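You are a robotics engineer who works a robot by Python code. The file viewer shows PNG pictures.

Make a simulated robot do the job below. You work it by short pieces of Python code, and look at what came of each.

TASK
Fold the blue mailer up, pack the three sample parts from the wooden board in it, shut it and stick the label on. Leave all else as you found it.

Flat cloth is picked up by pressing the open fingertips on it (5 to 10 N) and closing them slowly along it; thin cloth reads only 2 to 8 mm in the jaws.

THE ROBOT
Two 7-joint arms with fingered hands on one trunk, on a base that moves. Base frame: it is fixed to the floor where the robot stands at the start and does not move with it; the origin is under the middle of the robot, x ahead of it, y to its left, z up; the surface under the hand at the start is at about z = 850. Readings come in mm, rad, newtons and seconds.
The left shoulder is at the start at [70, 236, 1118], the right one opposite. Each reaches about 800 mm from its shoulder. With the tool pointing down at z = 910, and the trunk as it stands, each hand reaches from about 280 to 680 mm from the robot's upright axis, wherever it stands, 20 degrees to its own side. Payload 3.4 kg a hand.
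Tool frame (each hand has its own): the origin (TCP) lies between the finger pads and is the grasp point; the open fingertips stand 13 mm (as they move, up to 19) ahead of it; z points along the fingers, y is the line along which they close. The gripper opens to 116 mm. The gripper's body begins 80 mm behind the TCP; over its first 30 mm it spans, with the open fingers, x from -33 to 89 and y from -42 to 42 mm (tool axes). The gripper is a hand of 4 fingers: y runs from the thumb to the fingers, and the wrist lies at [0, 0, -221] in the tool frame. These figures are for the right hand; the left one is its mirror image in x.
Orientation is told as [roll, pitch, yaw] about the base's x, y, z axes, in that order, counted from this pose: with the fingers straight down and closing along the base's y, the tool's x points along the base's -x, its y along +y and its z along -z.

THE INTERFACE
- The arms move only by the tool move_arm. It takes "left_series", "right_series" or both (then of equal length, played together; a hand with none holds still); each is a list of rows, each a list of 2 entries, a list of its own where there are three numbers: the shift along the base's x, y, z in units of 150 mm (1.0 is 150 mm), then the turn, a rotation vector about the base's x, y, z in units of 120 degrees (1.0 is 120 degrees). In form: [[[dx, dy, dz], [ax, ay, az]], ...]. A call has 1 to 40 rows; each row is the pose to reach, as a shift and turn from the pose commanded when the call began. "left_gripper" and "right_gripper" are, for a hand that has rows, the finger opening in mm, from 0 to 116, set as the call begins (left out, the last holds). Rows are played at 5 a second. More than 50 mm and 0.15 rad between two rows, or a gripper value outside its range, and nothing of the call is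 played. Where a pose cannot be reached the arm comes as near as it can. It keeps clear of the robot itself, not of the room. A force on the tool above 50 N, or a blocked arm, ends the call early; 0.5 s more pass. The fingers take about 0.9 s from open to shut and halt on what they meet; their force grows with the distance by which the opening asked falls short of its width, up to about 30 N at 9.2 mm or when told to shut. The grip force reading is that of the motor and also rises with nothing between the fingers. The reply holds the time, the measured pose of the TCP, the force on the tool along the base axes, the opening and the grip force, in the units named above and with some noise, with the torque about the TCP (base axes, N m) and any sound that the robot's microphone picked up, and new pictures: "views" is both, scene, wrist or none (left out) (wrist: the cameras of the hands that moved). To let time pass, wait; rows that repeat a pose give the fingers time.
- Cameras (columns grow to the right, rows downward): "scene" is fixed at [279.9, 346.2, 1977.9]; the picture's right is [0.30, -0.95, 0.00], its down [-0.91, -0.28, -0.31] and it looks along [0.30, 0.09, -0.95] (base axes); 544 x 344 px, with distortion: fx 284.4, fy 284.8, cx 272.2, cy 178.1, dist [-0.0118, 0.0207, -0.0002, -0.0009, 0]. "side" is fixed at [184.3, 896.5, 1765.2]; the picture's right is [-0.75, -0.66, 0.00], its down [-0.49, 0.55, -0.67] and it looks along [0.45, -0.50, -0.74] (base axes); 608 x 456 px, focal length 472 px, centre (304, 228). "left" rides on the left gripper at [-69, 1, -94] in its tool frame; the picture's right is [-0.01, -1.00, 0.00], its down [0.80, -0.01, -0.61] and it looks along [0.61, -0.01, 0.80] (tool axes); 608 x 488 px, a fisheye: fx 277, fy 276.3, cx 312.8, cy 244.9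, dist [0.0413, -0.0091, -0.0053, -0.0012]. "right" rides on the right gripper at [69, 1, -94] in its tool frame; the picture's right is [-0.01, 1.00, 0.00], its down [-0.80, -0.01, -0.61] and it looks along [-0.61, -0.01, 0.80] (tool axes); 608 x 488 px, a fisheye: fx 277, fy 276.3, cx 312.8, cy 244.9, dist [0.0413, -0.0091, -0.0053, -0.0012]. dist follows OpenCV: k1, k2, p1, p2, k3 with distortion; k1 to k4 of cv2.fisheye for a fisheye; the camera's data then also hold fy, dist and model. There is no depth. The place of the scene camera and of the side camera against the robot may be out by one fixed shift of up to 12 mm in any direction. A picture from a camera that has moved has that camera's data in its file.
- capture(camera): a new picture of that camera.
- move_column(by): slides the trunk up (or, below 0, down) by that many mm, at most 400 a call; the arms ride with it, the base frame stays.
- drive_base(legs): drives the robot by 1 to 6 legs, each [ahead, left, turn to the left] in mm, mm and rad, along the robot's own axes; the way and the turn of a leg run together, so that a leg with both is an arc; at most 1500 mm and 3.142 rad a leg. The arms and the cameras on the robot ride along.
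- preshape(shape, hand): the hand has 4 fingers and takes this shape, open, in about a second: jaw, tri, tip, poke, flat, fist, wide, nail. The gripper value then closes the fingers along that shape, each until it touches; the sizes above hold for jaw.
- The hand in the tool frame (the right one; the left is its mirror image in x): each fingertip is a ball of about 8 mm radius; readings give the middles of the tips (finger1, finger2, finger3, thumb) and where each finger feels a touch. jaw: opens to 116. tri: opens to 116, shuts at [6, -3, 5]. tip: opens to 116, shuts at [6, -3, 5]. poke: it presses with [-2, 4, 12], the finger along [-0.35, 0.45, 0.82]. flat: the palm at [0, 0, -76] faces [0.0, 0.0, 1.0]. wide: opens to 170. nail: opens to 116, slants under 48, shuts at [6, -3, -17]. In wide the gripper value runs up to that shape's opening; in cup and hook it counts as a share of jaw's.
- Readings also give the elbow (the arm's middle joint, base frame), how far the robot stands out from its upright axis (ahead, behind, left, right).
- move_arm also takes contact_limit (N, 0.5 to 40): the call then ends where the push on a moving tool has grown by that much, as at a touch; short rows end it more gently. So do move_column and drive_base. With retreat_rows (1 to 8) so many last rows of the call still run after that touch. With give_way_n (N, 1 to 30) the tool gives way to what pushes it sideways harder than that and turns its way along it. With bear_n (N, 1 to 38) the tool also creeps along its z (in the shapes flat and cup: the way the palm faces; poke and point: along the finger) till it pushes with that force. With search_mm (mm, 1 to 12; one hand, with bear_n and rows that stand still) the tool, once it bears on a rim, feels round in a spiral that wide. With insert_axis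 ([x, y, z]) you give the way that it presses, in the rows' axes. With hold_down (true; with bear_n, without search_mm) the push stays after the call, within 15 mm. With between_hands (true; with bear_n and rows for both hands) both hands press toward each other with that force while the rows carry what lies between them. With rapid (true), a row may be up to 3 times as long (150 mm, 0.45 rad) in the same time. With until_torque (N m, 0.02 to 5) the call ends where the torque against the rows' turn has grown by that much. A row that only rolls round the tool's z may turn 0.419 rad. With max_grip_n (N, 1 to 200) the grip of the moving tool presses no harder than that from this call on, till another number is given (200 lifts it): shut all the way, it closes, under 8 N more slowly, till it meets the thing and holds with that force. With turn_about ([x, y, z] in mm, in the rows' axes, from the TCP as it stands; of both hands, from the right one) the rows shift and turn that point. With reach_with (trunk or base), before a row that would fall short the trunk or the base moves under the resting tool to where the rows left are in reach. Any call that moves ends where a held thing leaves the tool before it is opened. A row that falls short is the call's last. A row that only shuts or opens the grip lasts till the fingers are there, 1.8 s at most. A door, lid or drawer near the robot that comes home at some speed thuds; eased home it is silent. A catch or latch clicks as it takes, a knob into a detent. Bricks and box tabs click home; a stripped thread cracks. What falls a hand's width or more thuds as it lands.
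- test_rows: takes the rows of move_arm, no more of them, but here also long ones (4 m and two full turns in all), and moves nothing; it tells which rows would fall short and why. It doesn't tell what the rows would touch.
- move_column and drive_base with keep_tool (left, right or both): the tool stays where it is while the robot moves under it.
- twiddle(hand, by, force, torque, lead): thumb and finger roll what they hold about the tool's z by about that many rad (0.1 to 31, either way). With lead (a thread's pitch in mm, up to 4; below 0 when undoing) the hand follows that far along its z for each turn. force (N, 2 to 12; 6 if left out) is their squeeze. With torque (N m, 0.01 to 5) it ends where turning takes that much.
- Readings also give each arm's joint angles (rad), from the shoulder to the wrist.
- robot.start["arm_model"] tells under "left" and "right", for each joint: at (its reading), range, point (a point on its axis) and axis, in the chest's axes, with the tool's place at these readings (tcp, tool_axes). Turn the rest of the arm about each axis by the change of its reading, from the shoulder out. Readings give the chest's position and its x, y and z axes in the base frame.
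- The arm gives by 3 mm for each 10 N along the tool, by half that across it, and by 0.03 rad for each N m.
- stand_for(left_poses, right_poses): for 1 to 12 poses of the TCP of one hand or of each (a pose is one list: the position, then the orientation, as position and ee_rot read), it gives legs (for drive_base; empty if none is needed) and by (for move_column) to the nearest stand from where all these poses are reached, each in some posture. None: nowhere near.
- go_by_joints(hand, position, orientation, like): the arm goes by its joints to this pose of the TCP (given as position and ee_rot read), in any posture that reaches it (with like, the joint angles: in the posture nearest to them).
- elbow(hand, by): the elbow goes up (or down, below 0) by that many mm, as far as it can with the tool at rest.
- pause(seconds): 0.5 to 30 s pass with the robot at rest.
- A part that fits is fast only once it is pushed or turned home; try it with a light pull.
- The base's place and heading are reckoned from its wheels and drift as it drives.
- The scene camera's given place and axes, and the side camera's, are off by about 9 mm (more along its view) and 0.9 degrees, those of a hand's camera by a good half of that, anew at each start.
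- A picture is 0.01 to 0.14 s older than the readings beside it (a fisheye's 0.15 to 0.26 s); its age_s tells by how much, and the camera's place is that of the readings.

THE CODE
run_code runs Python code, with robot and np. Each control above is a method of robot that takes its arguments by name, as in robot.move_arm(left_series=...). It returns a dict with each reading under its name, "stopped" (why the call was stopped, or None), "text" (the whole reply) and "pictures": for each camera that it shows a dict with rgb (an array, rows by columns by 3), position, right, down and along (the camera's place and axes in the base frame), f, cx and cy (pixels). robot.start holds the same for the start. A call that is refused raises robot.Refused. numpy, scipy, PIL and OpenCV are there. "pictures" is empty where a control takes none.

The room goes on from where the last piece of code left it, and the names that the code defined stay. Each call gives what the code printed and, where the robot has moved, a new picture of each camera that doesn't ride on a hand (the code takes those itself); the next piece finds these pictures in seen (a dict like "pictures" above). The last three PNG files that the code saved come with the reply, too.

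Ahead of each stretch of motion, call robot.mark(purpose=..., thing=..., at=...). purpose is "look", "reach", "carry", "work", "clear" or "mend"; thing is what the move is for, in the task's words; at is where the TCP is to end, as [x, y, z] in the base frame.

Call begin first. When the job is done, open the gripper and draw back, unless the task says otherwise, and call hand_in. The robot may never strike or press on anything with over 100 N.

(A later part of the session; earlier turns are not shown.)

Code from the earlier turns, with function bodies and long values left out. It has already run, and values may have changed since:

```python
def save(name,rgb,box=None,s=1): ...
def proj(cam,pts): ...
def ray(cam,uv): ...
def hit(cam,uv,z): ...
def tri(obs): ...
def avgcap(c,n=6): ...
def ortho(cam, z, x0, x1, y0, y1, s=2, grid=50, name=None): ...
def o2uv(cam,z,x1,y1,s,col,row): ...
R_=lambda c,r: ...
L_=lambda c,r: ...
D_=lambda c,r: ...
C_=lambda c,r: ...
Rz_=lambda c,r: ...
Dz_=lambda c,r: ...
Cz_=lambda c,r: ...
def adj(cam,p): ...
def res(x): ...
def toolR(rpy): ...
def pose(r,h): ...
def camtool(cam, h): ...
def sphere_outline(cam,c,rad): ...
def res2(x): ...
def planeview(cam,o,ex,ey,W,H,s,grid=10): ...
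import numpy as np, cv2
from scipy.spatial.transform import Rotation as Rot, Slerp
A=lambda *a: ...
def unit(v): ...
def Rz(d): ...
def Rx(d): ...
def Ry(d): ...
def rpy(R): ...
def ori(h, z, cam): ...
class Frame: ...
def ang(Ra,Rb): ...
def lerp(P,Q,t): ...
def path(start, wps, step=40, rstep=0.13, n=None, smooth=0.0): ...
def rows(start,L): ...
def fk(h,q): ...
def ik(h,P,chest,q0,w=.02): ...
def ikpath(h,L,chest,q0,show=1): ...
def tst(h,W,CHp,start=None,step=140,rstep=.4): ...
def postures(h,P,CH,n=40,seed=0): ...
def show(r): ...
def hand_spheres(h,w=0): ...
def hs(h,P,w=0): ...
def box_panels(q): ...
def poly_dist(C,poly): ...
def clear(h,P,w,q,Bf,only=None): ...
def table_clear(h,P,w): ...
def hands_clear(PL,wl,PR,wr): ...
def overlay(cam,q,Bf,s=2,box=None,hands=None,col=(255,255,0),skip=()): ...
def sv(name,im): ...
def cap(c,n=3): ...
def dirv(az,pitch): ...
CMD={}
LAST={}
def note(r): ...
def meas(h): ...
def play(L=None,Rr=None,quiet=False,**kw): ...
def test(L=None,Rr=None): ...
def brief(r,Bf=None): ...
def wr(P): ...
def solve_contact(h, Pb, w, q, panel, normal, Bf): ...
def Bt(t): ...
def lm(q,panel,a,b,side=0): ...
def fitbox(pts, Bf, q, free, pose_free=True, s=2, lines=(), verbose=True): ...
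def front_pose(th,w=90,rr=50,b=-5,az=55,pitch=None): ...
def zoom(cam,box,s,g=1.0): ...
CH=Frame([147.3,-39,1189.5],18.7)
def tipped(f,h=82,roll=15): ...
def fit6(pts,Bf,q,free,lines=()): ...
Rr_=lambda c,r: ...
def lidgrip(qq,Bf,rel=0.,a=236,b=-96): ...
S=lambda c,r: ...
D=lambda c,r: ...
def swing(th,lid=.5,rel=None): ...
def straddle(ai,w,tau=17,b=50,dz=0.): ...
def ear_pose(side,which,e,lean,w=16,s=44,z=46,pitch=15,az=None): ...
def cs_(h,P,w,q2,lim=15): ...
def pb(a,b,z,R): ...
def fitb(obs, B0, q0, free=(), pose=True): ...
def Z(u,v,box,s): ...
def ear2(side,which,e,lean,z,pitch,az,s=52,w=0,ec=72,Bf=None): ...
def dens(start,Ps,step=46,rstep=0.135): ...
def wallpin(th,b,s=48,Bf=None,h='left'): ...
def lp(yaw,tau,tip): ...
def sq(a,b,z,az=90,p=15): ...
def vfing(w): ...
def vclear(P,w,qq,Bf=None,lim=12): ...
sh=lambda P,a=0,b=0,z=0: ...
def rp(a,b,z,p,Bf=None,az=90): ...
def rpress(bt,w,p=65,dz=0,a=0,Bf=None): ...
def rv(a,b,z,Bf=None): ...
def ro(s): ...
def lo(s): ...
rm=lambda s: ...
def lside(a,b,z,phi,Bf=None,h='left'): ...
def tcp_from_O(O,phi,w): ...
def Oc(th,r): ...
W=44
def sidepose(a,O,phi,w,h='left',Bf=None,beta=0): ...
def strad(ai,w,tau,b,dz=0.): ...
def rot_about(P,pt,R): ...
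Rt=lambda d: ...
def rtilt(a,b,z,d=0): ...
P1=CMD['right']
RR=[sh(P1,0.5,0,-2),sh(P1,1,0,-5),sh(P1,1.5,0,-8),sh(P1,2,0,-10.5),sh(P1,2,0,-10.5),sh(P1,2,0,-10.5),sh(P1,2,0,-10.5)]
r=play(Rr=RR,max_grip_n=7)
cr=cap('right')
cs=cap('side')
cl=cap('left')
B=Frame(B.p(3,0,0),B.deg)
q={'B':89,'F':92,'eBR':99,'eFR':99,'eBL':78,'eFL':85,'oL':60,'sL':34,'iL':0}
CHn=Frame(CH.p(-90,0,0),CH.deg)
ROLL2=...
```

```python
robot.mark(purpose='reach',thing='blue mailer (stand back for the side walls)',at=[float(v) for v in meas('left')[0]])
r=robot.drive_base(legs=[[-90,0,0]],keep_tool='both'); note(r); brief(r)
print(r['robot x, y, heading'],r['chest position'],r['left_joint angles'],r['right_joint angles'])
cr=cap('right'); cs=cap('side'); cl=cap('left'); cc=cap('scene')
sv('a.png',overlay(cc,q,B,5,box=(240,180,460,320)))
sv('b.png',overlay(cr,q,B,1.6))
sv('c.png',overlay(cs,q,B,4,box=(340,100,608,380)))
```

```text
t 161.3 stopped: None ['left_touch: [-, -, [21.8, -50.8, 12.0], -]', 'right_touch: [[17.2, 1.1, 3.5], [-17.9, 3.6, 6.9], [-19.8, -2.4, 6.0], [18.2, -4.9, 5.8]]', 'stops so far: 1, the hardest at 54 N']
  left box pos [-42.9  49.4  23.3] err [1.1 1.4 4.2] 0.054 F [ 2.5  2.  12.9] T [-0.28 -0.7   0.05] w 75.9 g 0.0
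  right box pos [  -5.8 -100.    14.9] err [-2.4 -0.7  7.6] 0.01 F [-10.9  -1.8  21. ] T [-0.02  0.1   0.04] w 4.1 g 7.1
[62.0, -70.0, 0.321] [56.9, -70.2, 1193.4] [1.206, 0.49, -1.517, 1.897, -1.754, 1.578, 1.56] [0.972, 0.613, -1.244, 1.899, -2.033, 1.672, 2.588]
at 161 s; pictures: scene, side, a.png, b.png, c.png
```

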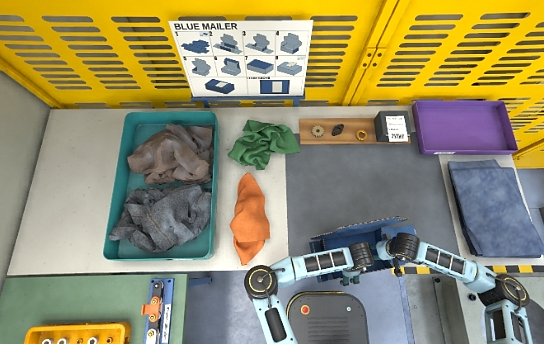

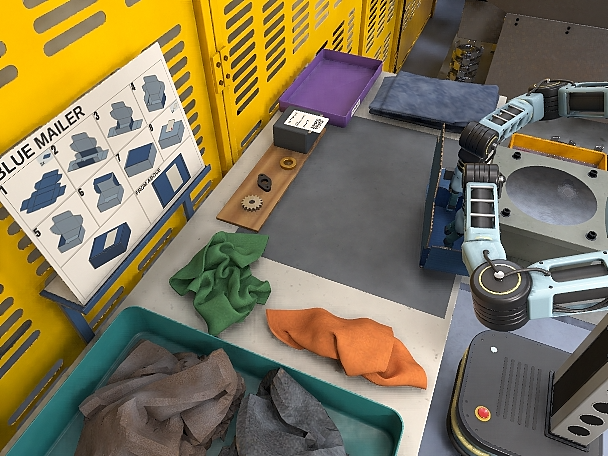

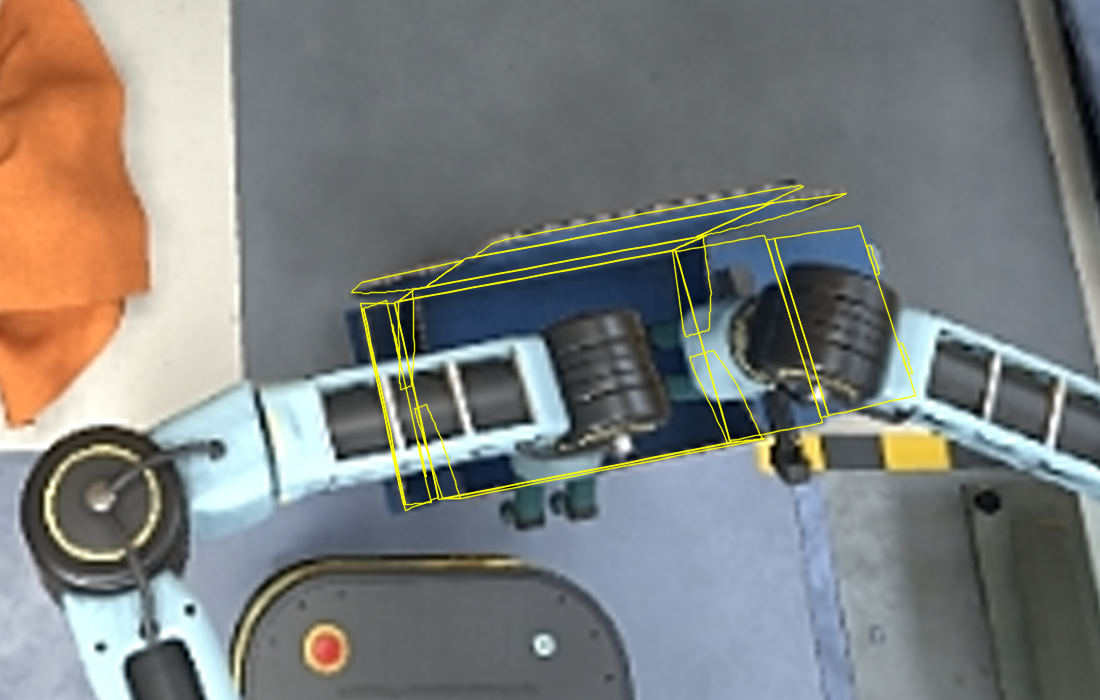

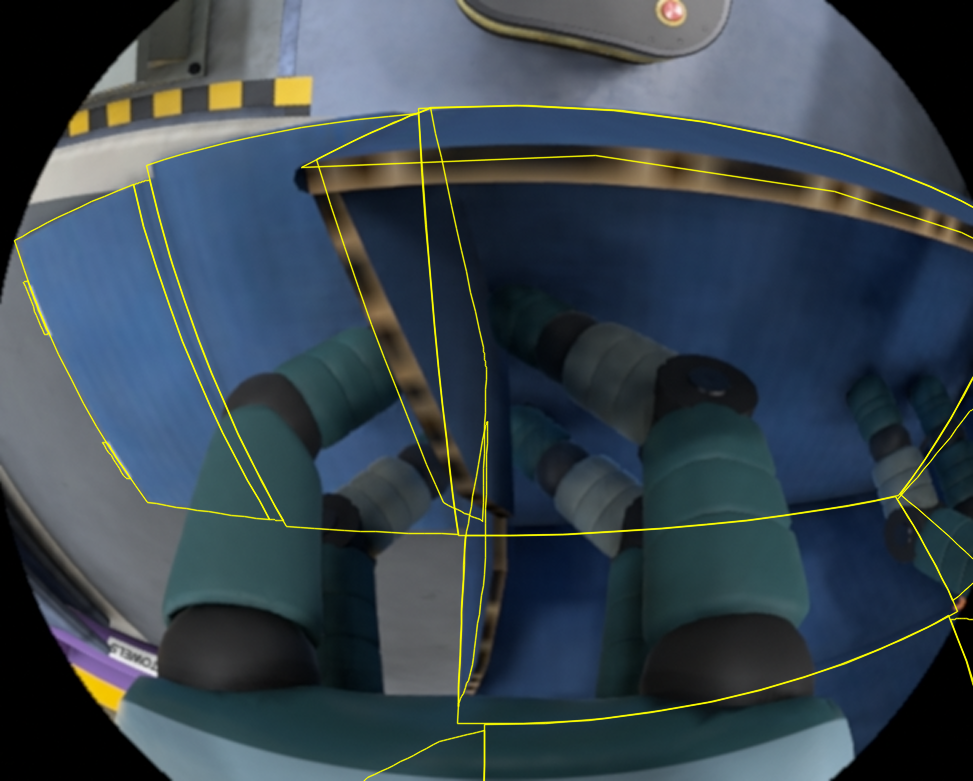

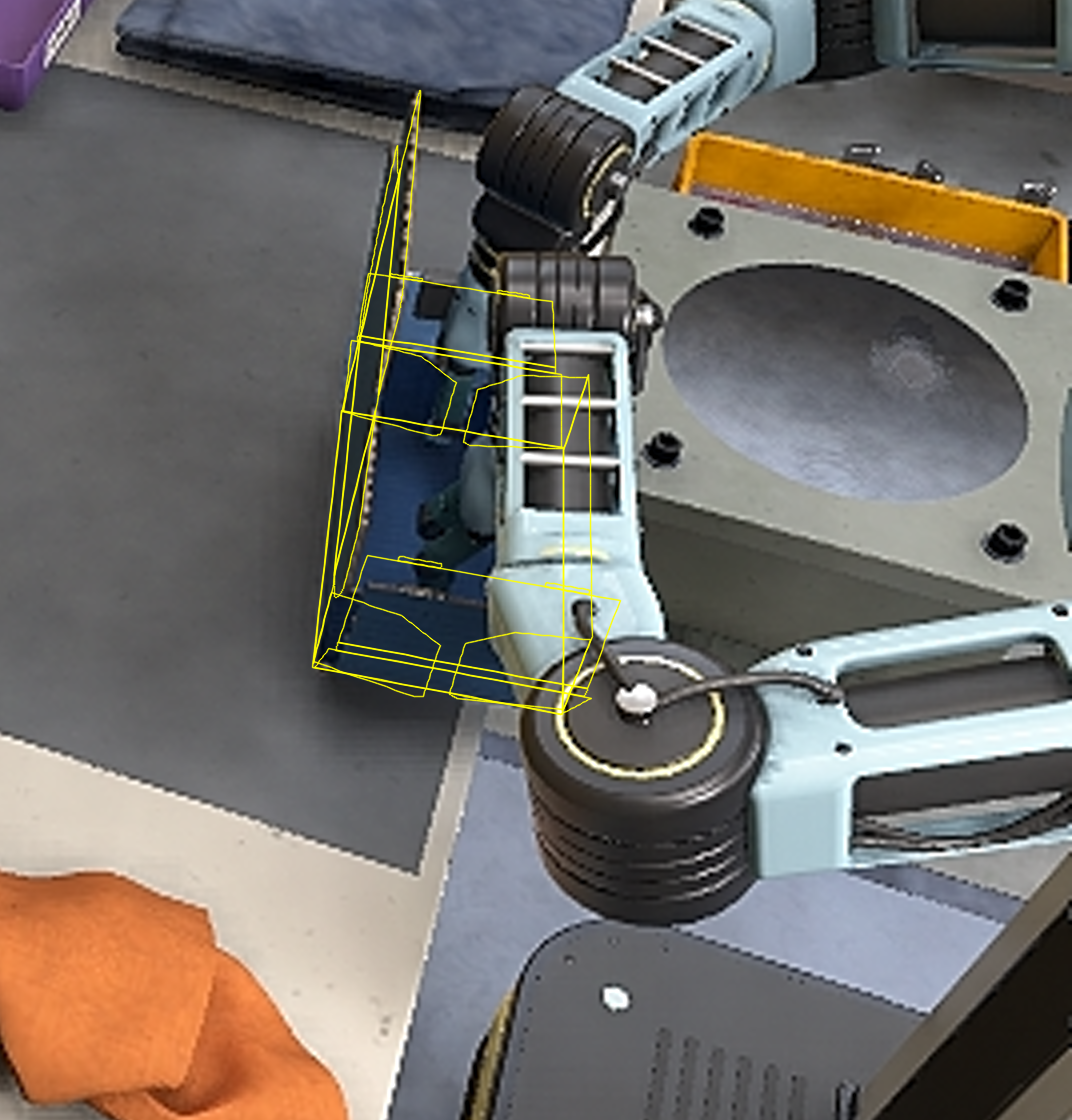

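```python
CH=Frame(A(56.9,-70.2,1193.4),np.degrees(0.321)); SH={'right':CH.p(67,-236,0),'left':CH.p(67,236,0)}
L0=CMD['left']
robot.mark(purpose='reach',thing='blue mailer (left side wall)',at=[float(v) for v in sidepose(0,(178,64),2,W)[0]])
r=play(L=[sh(L0,-3,0,22),sh(L0,-4,2,58),sh(L0,0,6,92)])
Pm=meas('left'); print(np.round(np.degrees(Rot.from_matrix(B.R.T@Pm[1]@CMD['left'][1].T@B.R).as_rotvec()),1))
cs=cap('side'); cl=cap('left'); cc=cap('scene')
q=dict(q,oL=53)
sv('a.png',overlay(cc,q,B,5,box=(240,180,460,320)))
sv('b.png',overlay(cl,q,B,1.6))
sv('c.png',overlay(cs,q,B,4,box=(340,100,608,380)))
```

```text
t 163.1 stopped: None ['right_touch: [[16.5, -0.4, 4.3], [-18.3, 2.0, 3.8], [-19.7, -1.5, 3.9], [18.9, -2.3, 4.3]]', "left joints allow a turn about the tool's z of: [4.538, -1.396]", 'stops so far: 1, the hardest at 54 N']
  left box pos [-39.1  58.9 114. ] err [4.8 4.9 2.9] 0.054 F [-0.7 -0.4  0.4] T [ 0.01 -0.03 -0.01] w 76.2 g 0.1
  right box pos [  -2.3 -101.2   14.9] err [ 1.  -2.   7.6] 0.012 F [ 2.4 -0.4  6. ] T [-0.01  0.03  0.04] w 2.9 g 7.2
[ 0.9 -2.9  0. ]
at 163 s; pictures: scene, side, a.png, b.png, c.png
```

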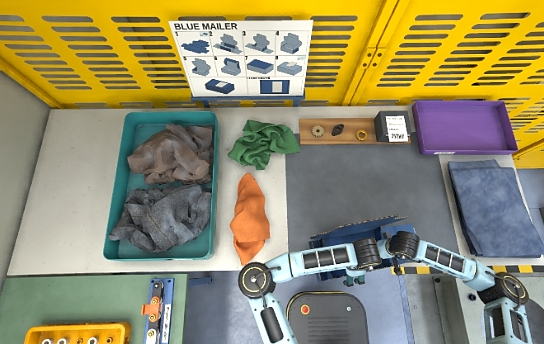

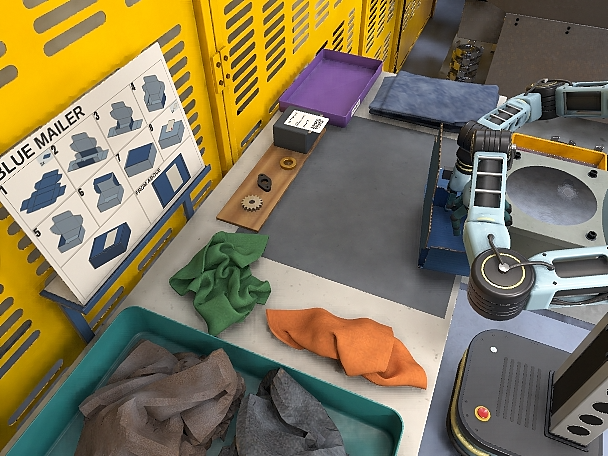

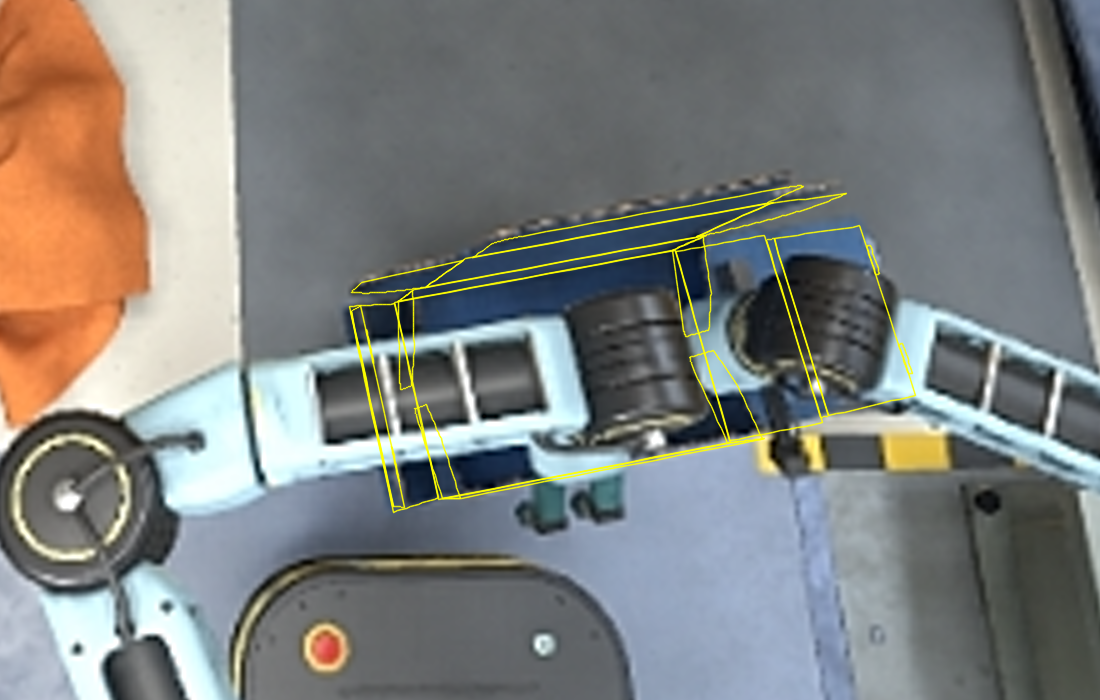

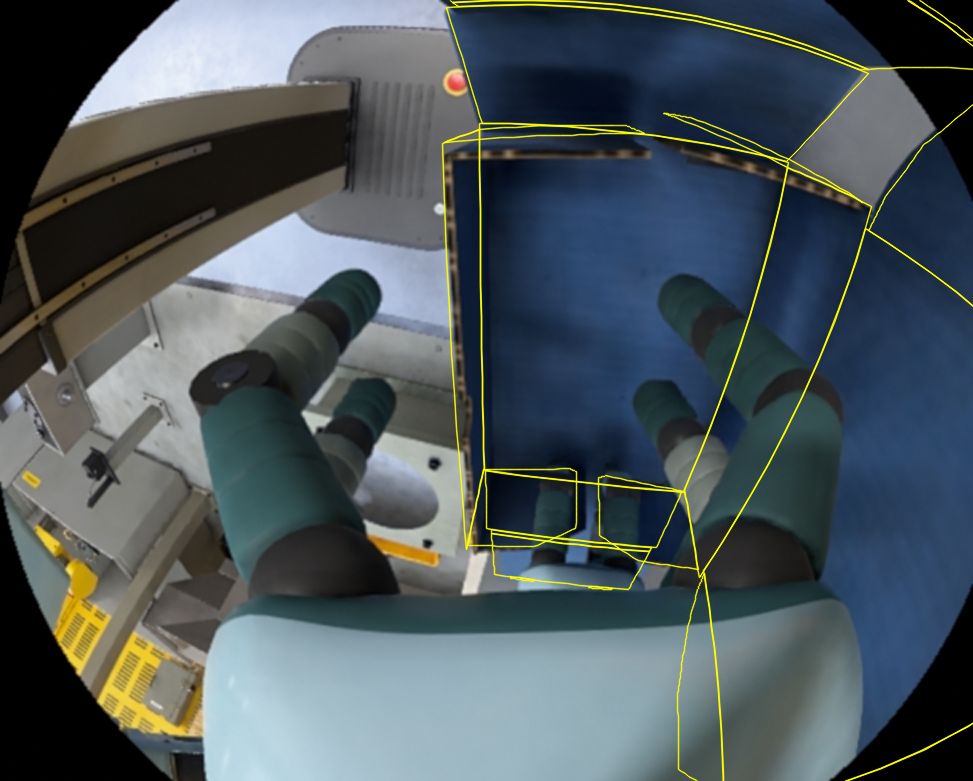

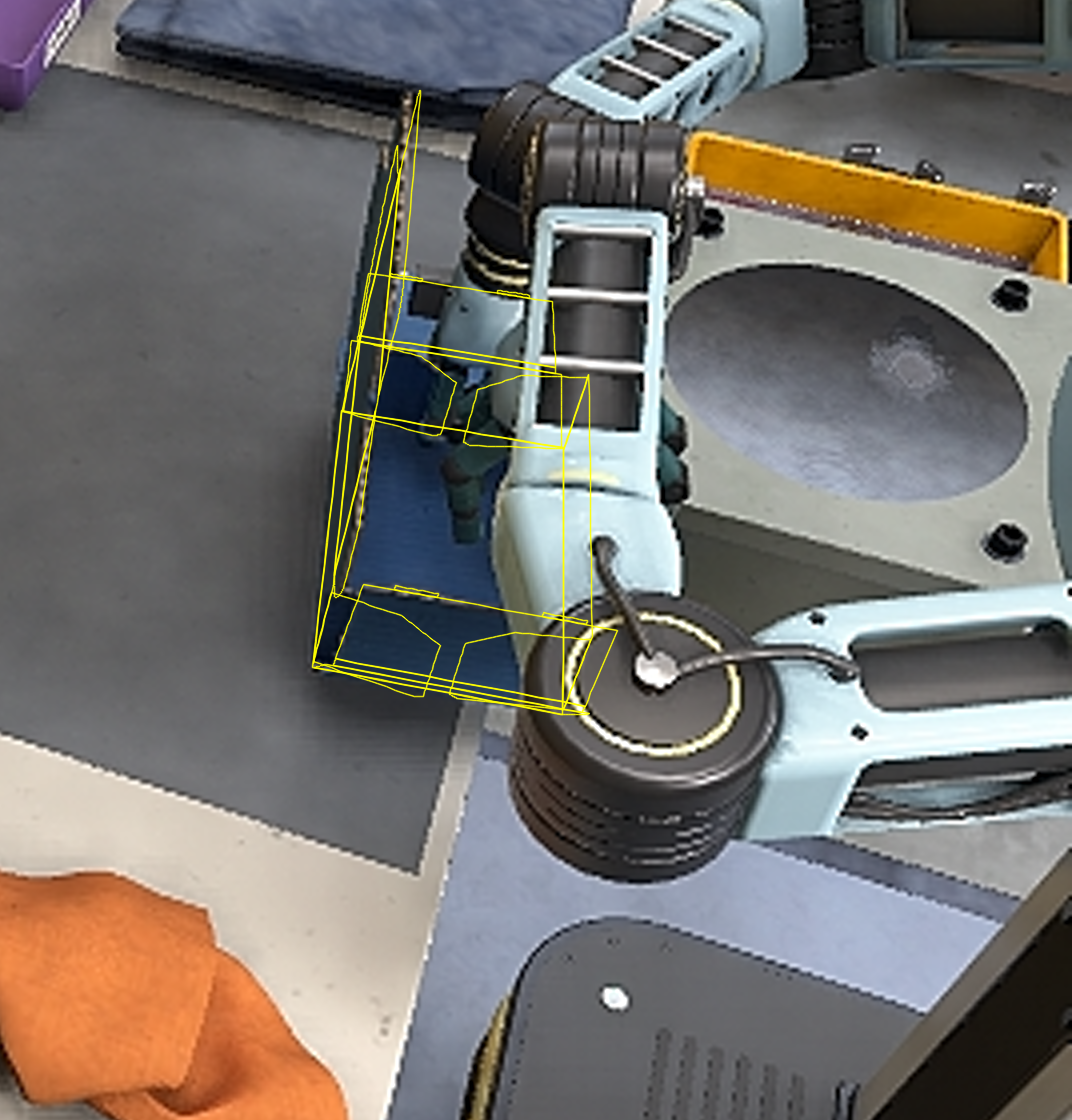

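```python
CMD['left']=meas('left'); CMD['right']=sh(meas('right'),0,0,-2)
Rh_=sh(CMD['right'],0,0,-6)
L0=CMD['left']; LE=sidepose(0,(182,66),4,W)
print(np.degrees(np.linalg.norm(Rot.from_matrix(LE[1]@L0[1].T).as_rotvec())))
pp=[(-34,70,146),(-28,90,172),(-22,114,188),(-17,140,196),(-13,166,194),(-10,188,182),(-8,204,164),(-6,213,144),(-4,214,126),(-2,208,111),(-1,198,101),(0,186,96)]
LA=[(B.p(*p),lerp(L0,LE,min(1,(i+1)/12.6))[1]) for i,p in enumerate(pp)]
LA+=[sidepose(0,Oc(th,r_),phi,W) for th,r_,phi in [(57,68,4),(68,69,8),(79,69,14),(87,69,20),(90,69,24)]]
LA=dens(L0,LA,50,.15); print(len(LA))
for P in LA: print(np.round(B.I(P)[0]),cs_('left',P,60,q,14),round(np.linalg.norm(wr(P)-SH['left'])),hands_clear(P,60,meas('right'),4))
S2=[sidepose(-1,O,phi,W) for O,phi in [((122.8,68),31),((122.8,65),38),((122.8,61),46),((122.8,57),54),((122.8,54),61),((122.8,51),68),((122.8,47),74),((122.8,43),79)]]
test(L=LA+S2)
```

```text
113.23014610281233
29
[-37.  64. 130.] {} 367 57.8
[-34.  70. 146.] {} 367 71.6
[-31.  80. 159.] {} 366 91.0
[-28.  90. 172.] {} 366 111.4
[-25. 102. 180.] {} 365 127.1
[-22. 114. 188.] {} 365 135.7
[-20. 127. 192.] {} 365 145.4
[-17. 140. 196.] {} 365 155.9
[-15. 153. 195.] {} 366 167.5
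[-13. 166. 194.] {} 368 179.5
[-12. 177. 188.] {} 370 190.3
[-10. 188. 182.] {} 372 201.5
[ -9. 196. 173.] {} 375 210.4
[ -8. 204. 164.] {} 379 219.8
[ -7. 208. 154.] {} 383 226.4
[ -6. 213. 144.] {} 387 233.4
[ -5. 213. 135.] {} 391 236.7
[ -4. 214. 126.] {} 395 240.5
[ -3. 211. 118.] {} 397 241.0
[ -2. 208. 111.] {} 399 241.2
[ -2. 203. 106.] {} 399 238.0
[ -1. 198. 101.] {'iL': (11.9, 7)} 399 235.1
[ -1. 192.  98.] {'iL': (8.0, 7)} 397 231.3
[  0. 186.  96.] {'iL': (4.5, 7)} 395 227.7
[  0. 161.  84.] {'oL': (0.5, 7), 'sL': (5.3, 7), 'iL': (-8.1, 6)} 393 205.9
[ -0. 149.  92.] {'oL': (-6.7, 6), 'sL': (-5.1, 6), 'iL': (-6.2, 5)} 375 190.8
[ -0. 133.  98.] {'eFL': (13.1, 7), 'eBL': (5.7, 7), 'oL': (-5.8, 5), 'sL': (-8.6, 5), 'iL': (-7.4, 5)} 356 171.7
[  0. 121. 100.] {'eFL': (4.7, 7), 'eBL': (-2.4, 7), 'oL': (-5.4, 4), 'sL': (-9.2, 4), 'iL': (-9.0, 4)} 340 155.6
[  0. 115. 100.] {'eFL': (1.9, 7), 'eBL': (-5.0, 7), 'oL': (-2.9, 4), 'sL': (-9.0, 4), 'iL': (-9.9, 4)} 332 147.5
37 rows: every row is in reach
at 163 s; pictures: scene, side
```

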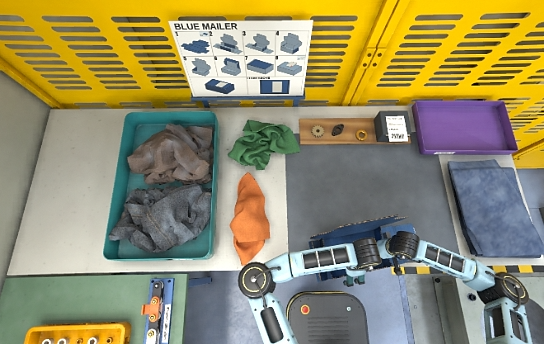

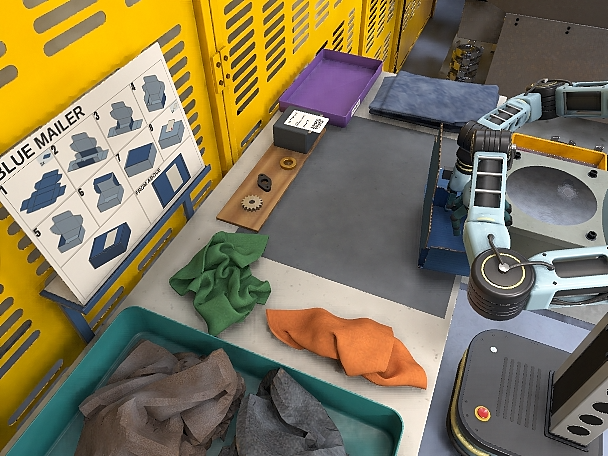

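```python
pp=[(-34,70,146),(-28,90,172),(-22,114,188),(-17,140,196),(-13,166,194),(-10,188,182),(-8,204,164),(-6,213,146),(-4,215,129),(-3,211,115),(-2,203,104),(-1,193,97),(0,180,92)]
LA=[(B.p(*p),lerp(L0,LE,min(1,(i+1)/13.3))[1]) for i,p in enumerate(pp)]
LA+=[sidepose(0,Oc(th,r_),phi,W) for th,r_,phi in [(57,68,5),(68,69,9),(79,69,14),(87,69,20),(90,69,24),(90,69,24)]]
LA=dens(L0,LA,50,.15); print(len(LA))
robot.mark(purpose='work',thing='blue mailer (left side wall upright)',at=[float(v) for v in LA[-1][0]])
r=play(L=LA,Rr=[Rh_]*len(LA),left_gripper=W)
q=dict(q,oL=90,eBL=90,eFL=90)
cs=cap('side'); cl=cap('left'); cr=cap('right')
sv('a.png',overlay(cr,q,B,1.6))
sv('b.png',overlay(cl,q,B,1.6))
sv('c.png',overlay(cs,q,B,4,box=(340,100,608,380)))
```

```text
19
t 167.8 stopped: None ['left_touch: [-, -, [22.1, -30.7, 12.6], -]', 'right_touch: [[18.6, 1.2, 4.8], [-18.2, 4.0, 6.6], [-19.1, -4.3, 7.2], [18.5, -5.3, 7.1]]', "left joints allow a turn about the tool's z of: [5.061, -1.396]", "right joints allow a turn about the tool's z of: [0.698, -5.585]", 'stops so far: 1, the hardest at 54 N']
  left box pos [ -1.6 112.7  98.6] err [-1.6 -2.5 -1.1] 0.003 F [-0.3  2.6  0.5] T [0.06 0.06 0.03] w 44.4 g 0.1
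  right box pos [  -2.2 -100.9   14.4] err [0.1 0.3 7.5] 0.005 F [-1.1 -3.7 19.6] T [-0.12  0.03  0.02] w 3.3 g 6.6
at 168 s; pictures: scene, side, a.png, b.png, c.png
```

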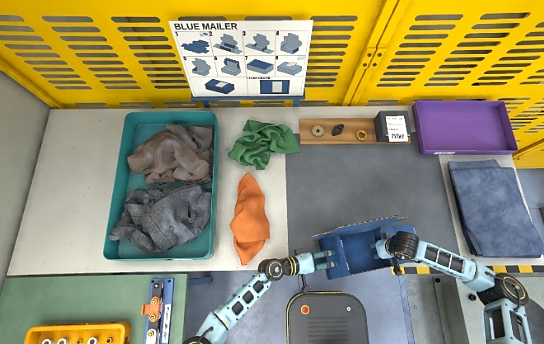

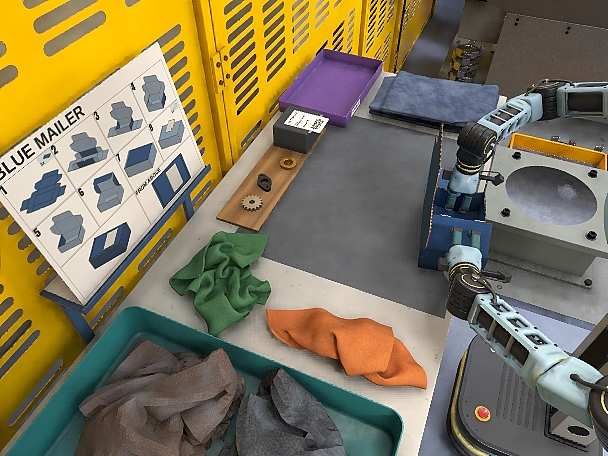

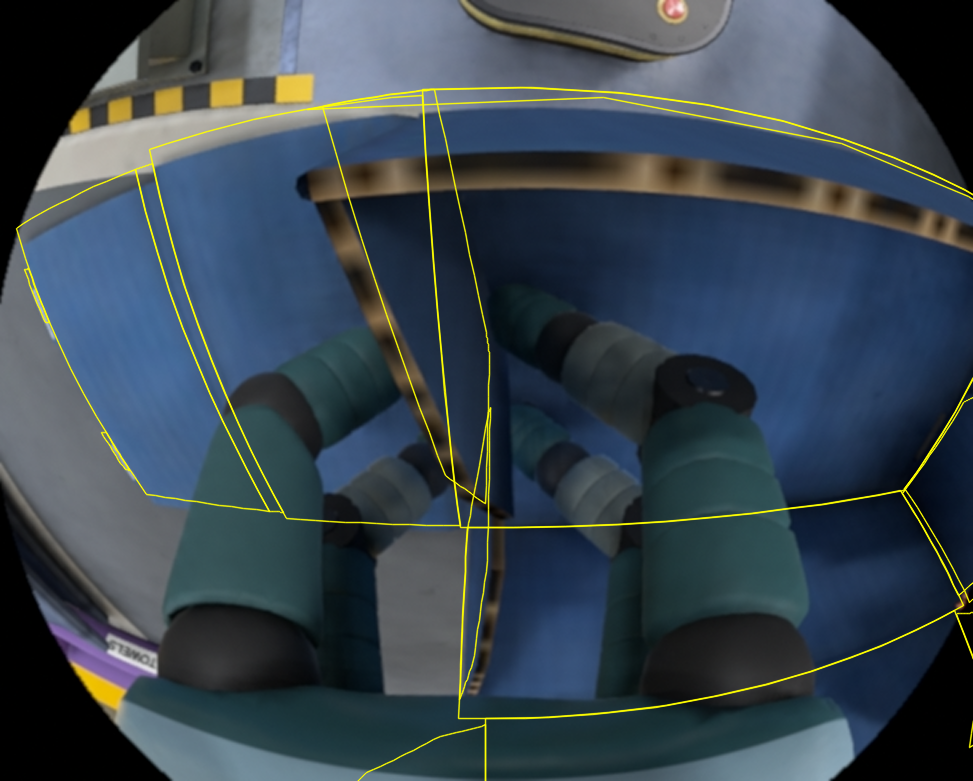

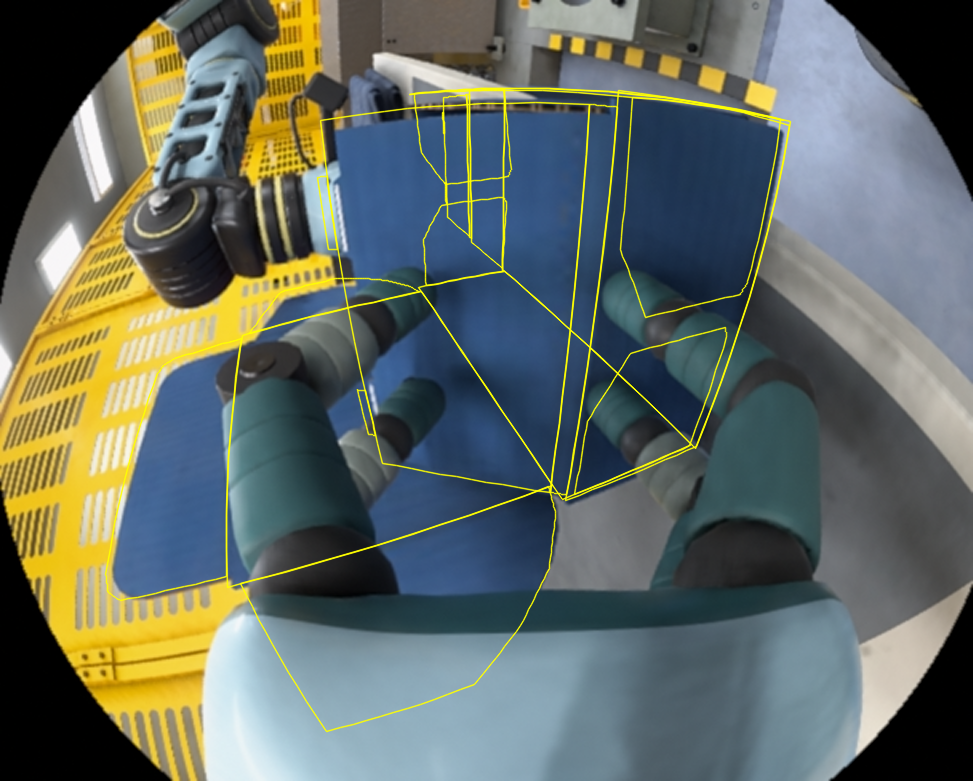

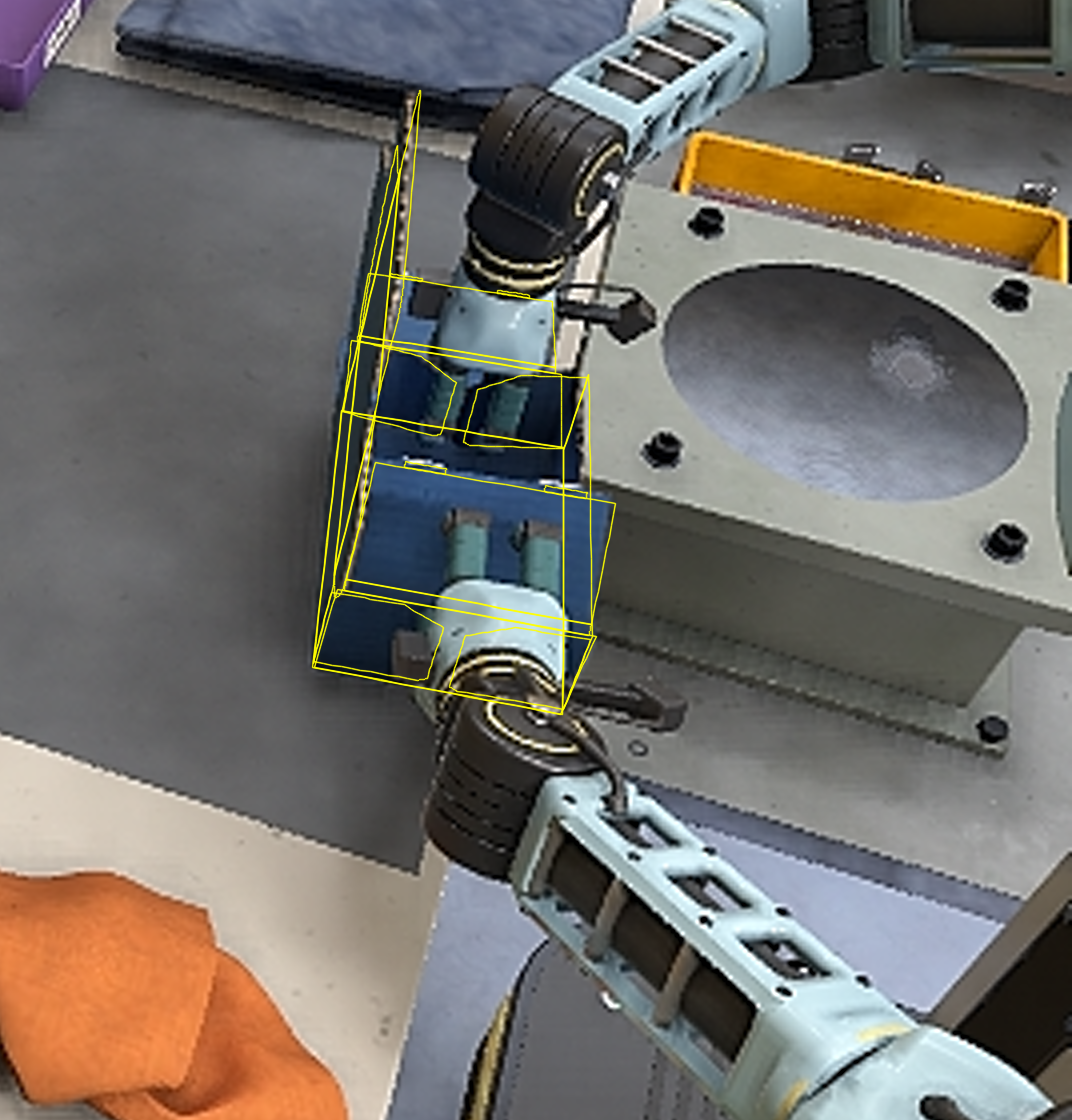

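```python
CMD['left']=sh(CMD['left'],-1,-1.5,0)
LL=dens(CMD['left'],S2+[S2[-1]]*2,50,.15)
robot.mark(purpose='work',thing='blue mailer (roll left inner wall over)',at=[float(v) for v in LL[-1][0]])
r=play(L=LL,contact_limit=10)
print(r['left_joint angles'])
q=dict(q,sL=70,iL=60)
cs=cap('side'); cl=cap('left'); cr=cap('right')
sv('a.png',zoom(cr,(300,0,608,420),2.4,0.6))
sv('b.png',overlay(cl,q,B,1.8))
sv('c.png',zoom(cl,(0,0,608,488),1.8,0.7))
```

```text
t 170.1 stopped: stopped in row 7 (left hand): the force on the tool changed by as much as was asked; the commanded pose now lies on the row's line, as far along as the tool got ['left_touch: [[-18.8, 27.2, 10.6], [19.0, 26.6, 10.8], [19.1, -23.6, 8.0], -]', 'right_touch: [[17.4, 0.3, 4.8], [-18.0, 1.5, 4.1], [-18.9, -1.4, 4.3], [19.3, -3.0, 3.2]]', "left joints allow a turn about the tool's z of: [5.76, -0.175]", 'stops so far: 1, the hardest at 54 N', "stopped in row 7 (left hand): the force on the tool changed by as much as was asked; the commanded pose now lies on the row's line, as far along as the tool got"]
  left box pos [ 1.4 96.8 71.5] err [0. 0. 0.] 0.0 F [1.1 1.3 1.1] T [-0.02  0.    0.  ] w 44.4 g 0.0
  right box pos [   0.4 -100.8   15.3] err [2.7 0.4 8.4] 0.005 F [ 0.3 -0.8  2. ] T [0.   0.02 0.03] w 2.7 g 7.1
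[1.229, 1.07, -1.459, 2.229, -1.688, 1.063, 2.85]
at 170 s; pictures: scene, side, a.png, b.png, c.png
```

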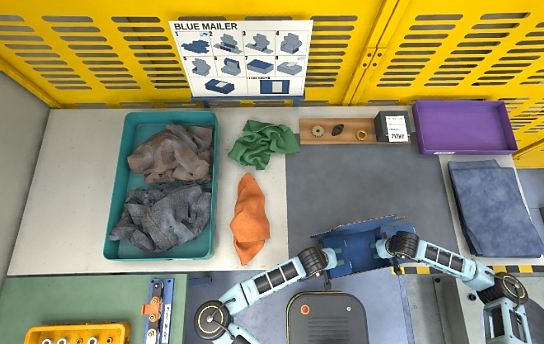

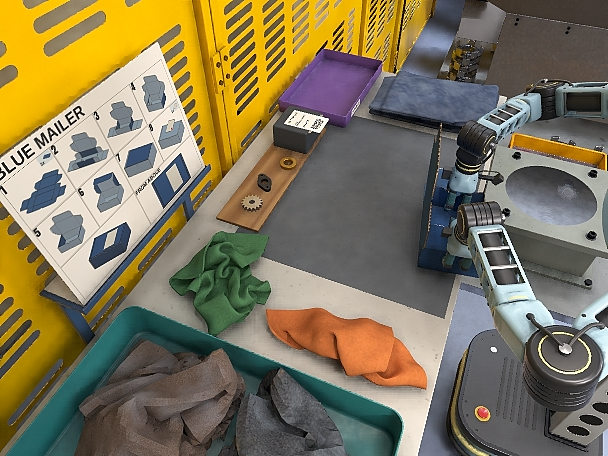

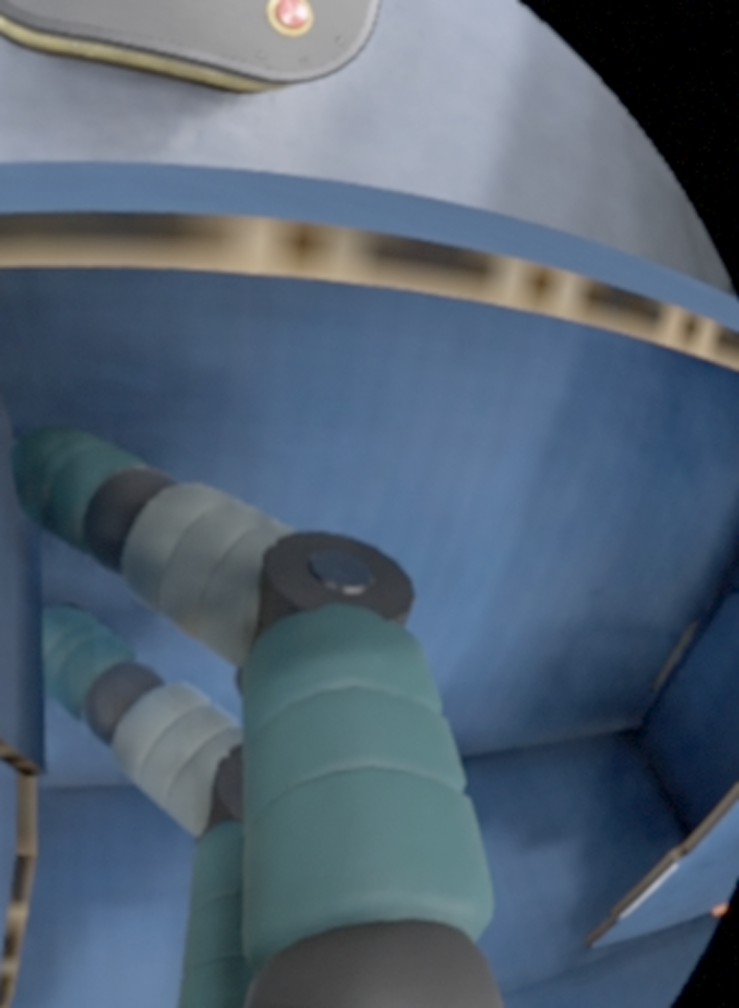

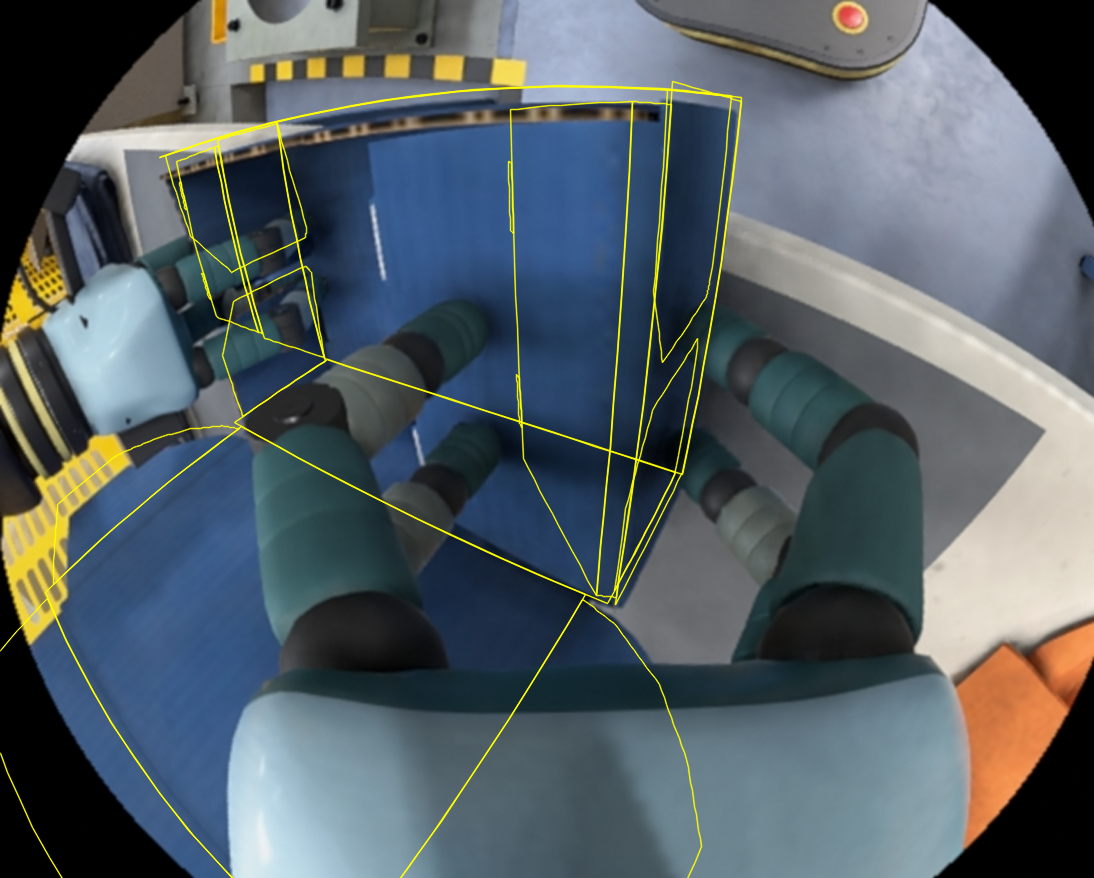

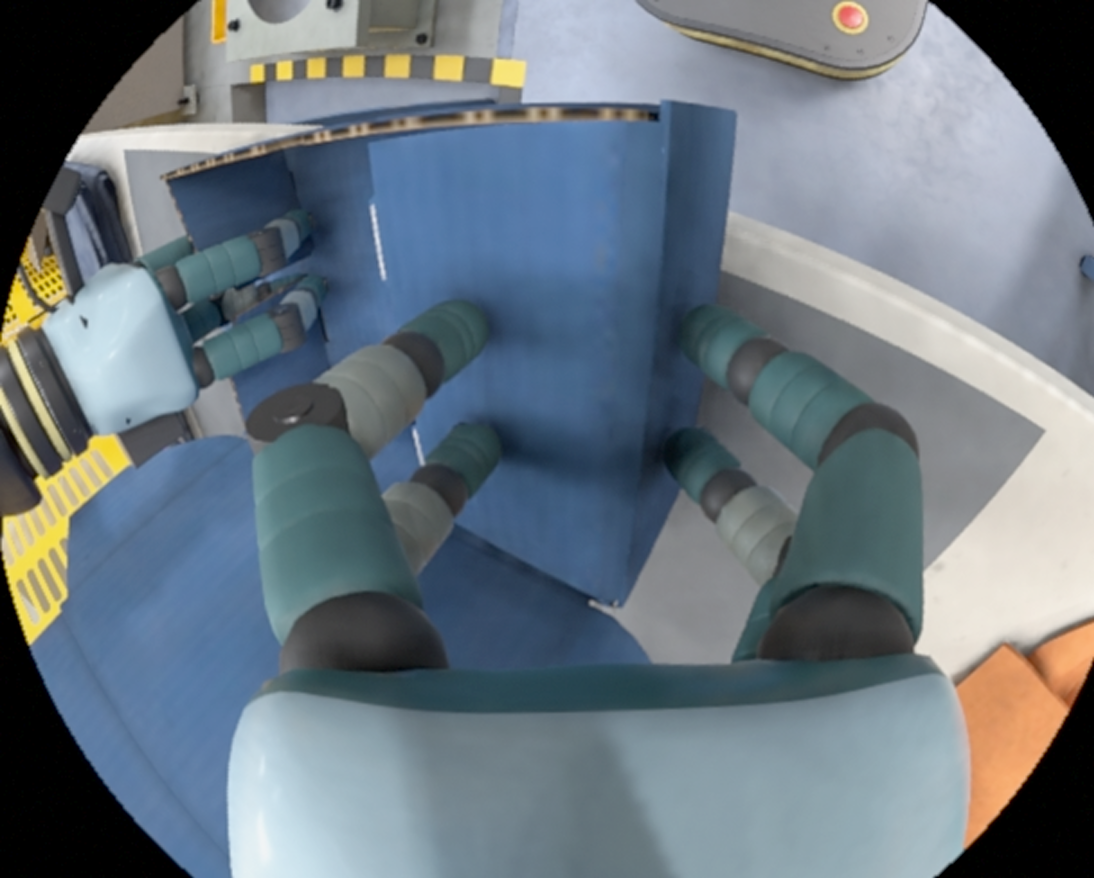

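```python
CMD['right']=meas('right'); Rc=CMD['right']; piv=Rc[0]+B.R@A(19,0,-5)
Rtl=lambda d,dz: sh(rot_about(Rc,piv,B.R@Ry(d)@B.R.T),0,0,dz)
Pq=Rtl(5.5,-1.5); Pb=B.I(Pq); print(np.round(Pb[0]+Pb[1]@A(19,0,5),1),np.round(Pb[0]+Pb[1]@A(-19,0,5),1),np.round(B.inv(wr(Pq))), cs_('right',Pq,4,dict(q,B=87),12))
robot.mark(purpose='mend',thing='blue mailer (ease the front wall out)',at=[float(v) for v in Pq[0]])
r=play(Rr=[Rtl(3,-.7),Pq,Pq,Pq])
cs=cap('side'); cl=cap('left')
sv('c.png',zoom(cl,(0,0,608,488),1.8,0.7))
sv('b.png',overlay(cs,q,B,4,box=(340,100,608,380)))
```

```text
[ -18.5 -100.8   12.5] [  19.3 -100.7    8.8] [  23. -102.  236.] {'base': (-1.9, 7), 'lid': (6.3, 14), 'tuck': (6.7, 12), 'eFR': (-1.4, 5), 'eBR': (-1.8, 5), 'oR': (-1.4, 7), 'dR': (6.3, 14)}
t 171.1 stopped: None ['left_mean force: [0.64, 0.32, 1.78]', 'left_touch: [[-18.7, 27.4, 11.3], [19.1, 26.0, 11.1], [19.1, -23.7, 8.2], -]', 'right_mean force: [-0.05, -1.83, 6.88]', 'right_touch: [[17.3, -0.4, 4.0], [-18.8, 3.8, 6.6], [-20.7, -2.6, 6.3], [19.4, -3.8, 4.3]]', "right joints allow a turn about the tool's z of: [0.524, -5.585]", 'stops so far: 1, the hardest at 54 N']
  left box pos [-0.1 96.4 72.6] err [-1.6 -0.4  1.1] 0.002 F [-0.1  0.   1.7] T [-0.04  0.    0.01] w 44.2 g 0.2
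  right box pos [ -0.5 -99.8  16.4] err [-1.4  1.   0.8] 0.014 F [-1.3 -1.6  5.6] T [-0.   -0.22  0.03] w 2.4 g 6.8
at 171 s; pictures: scene, side, c.png, b.png
```

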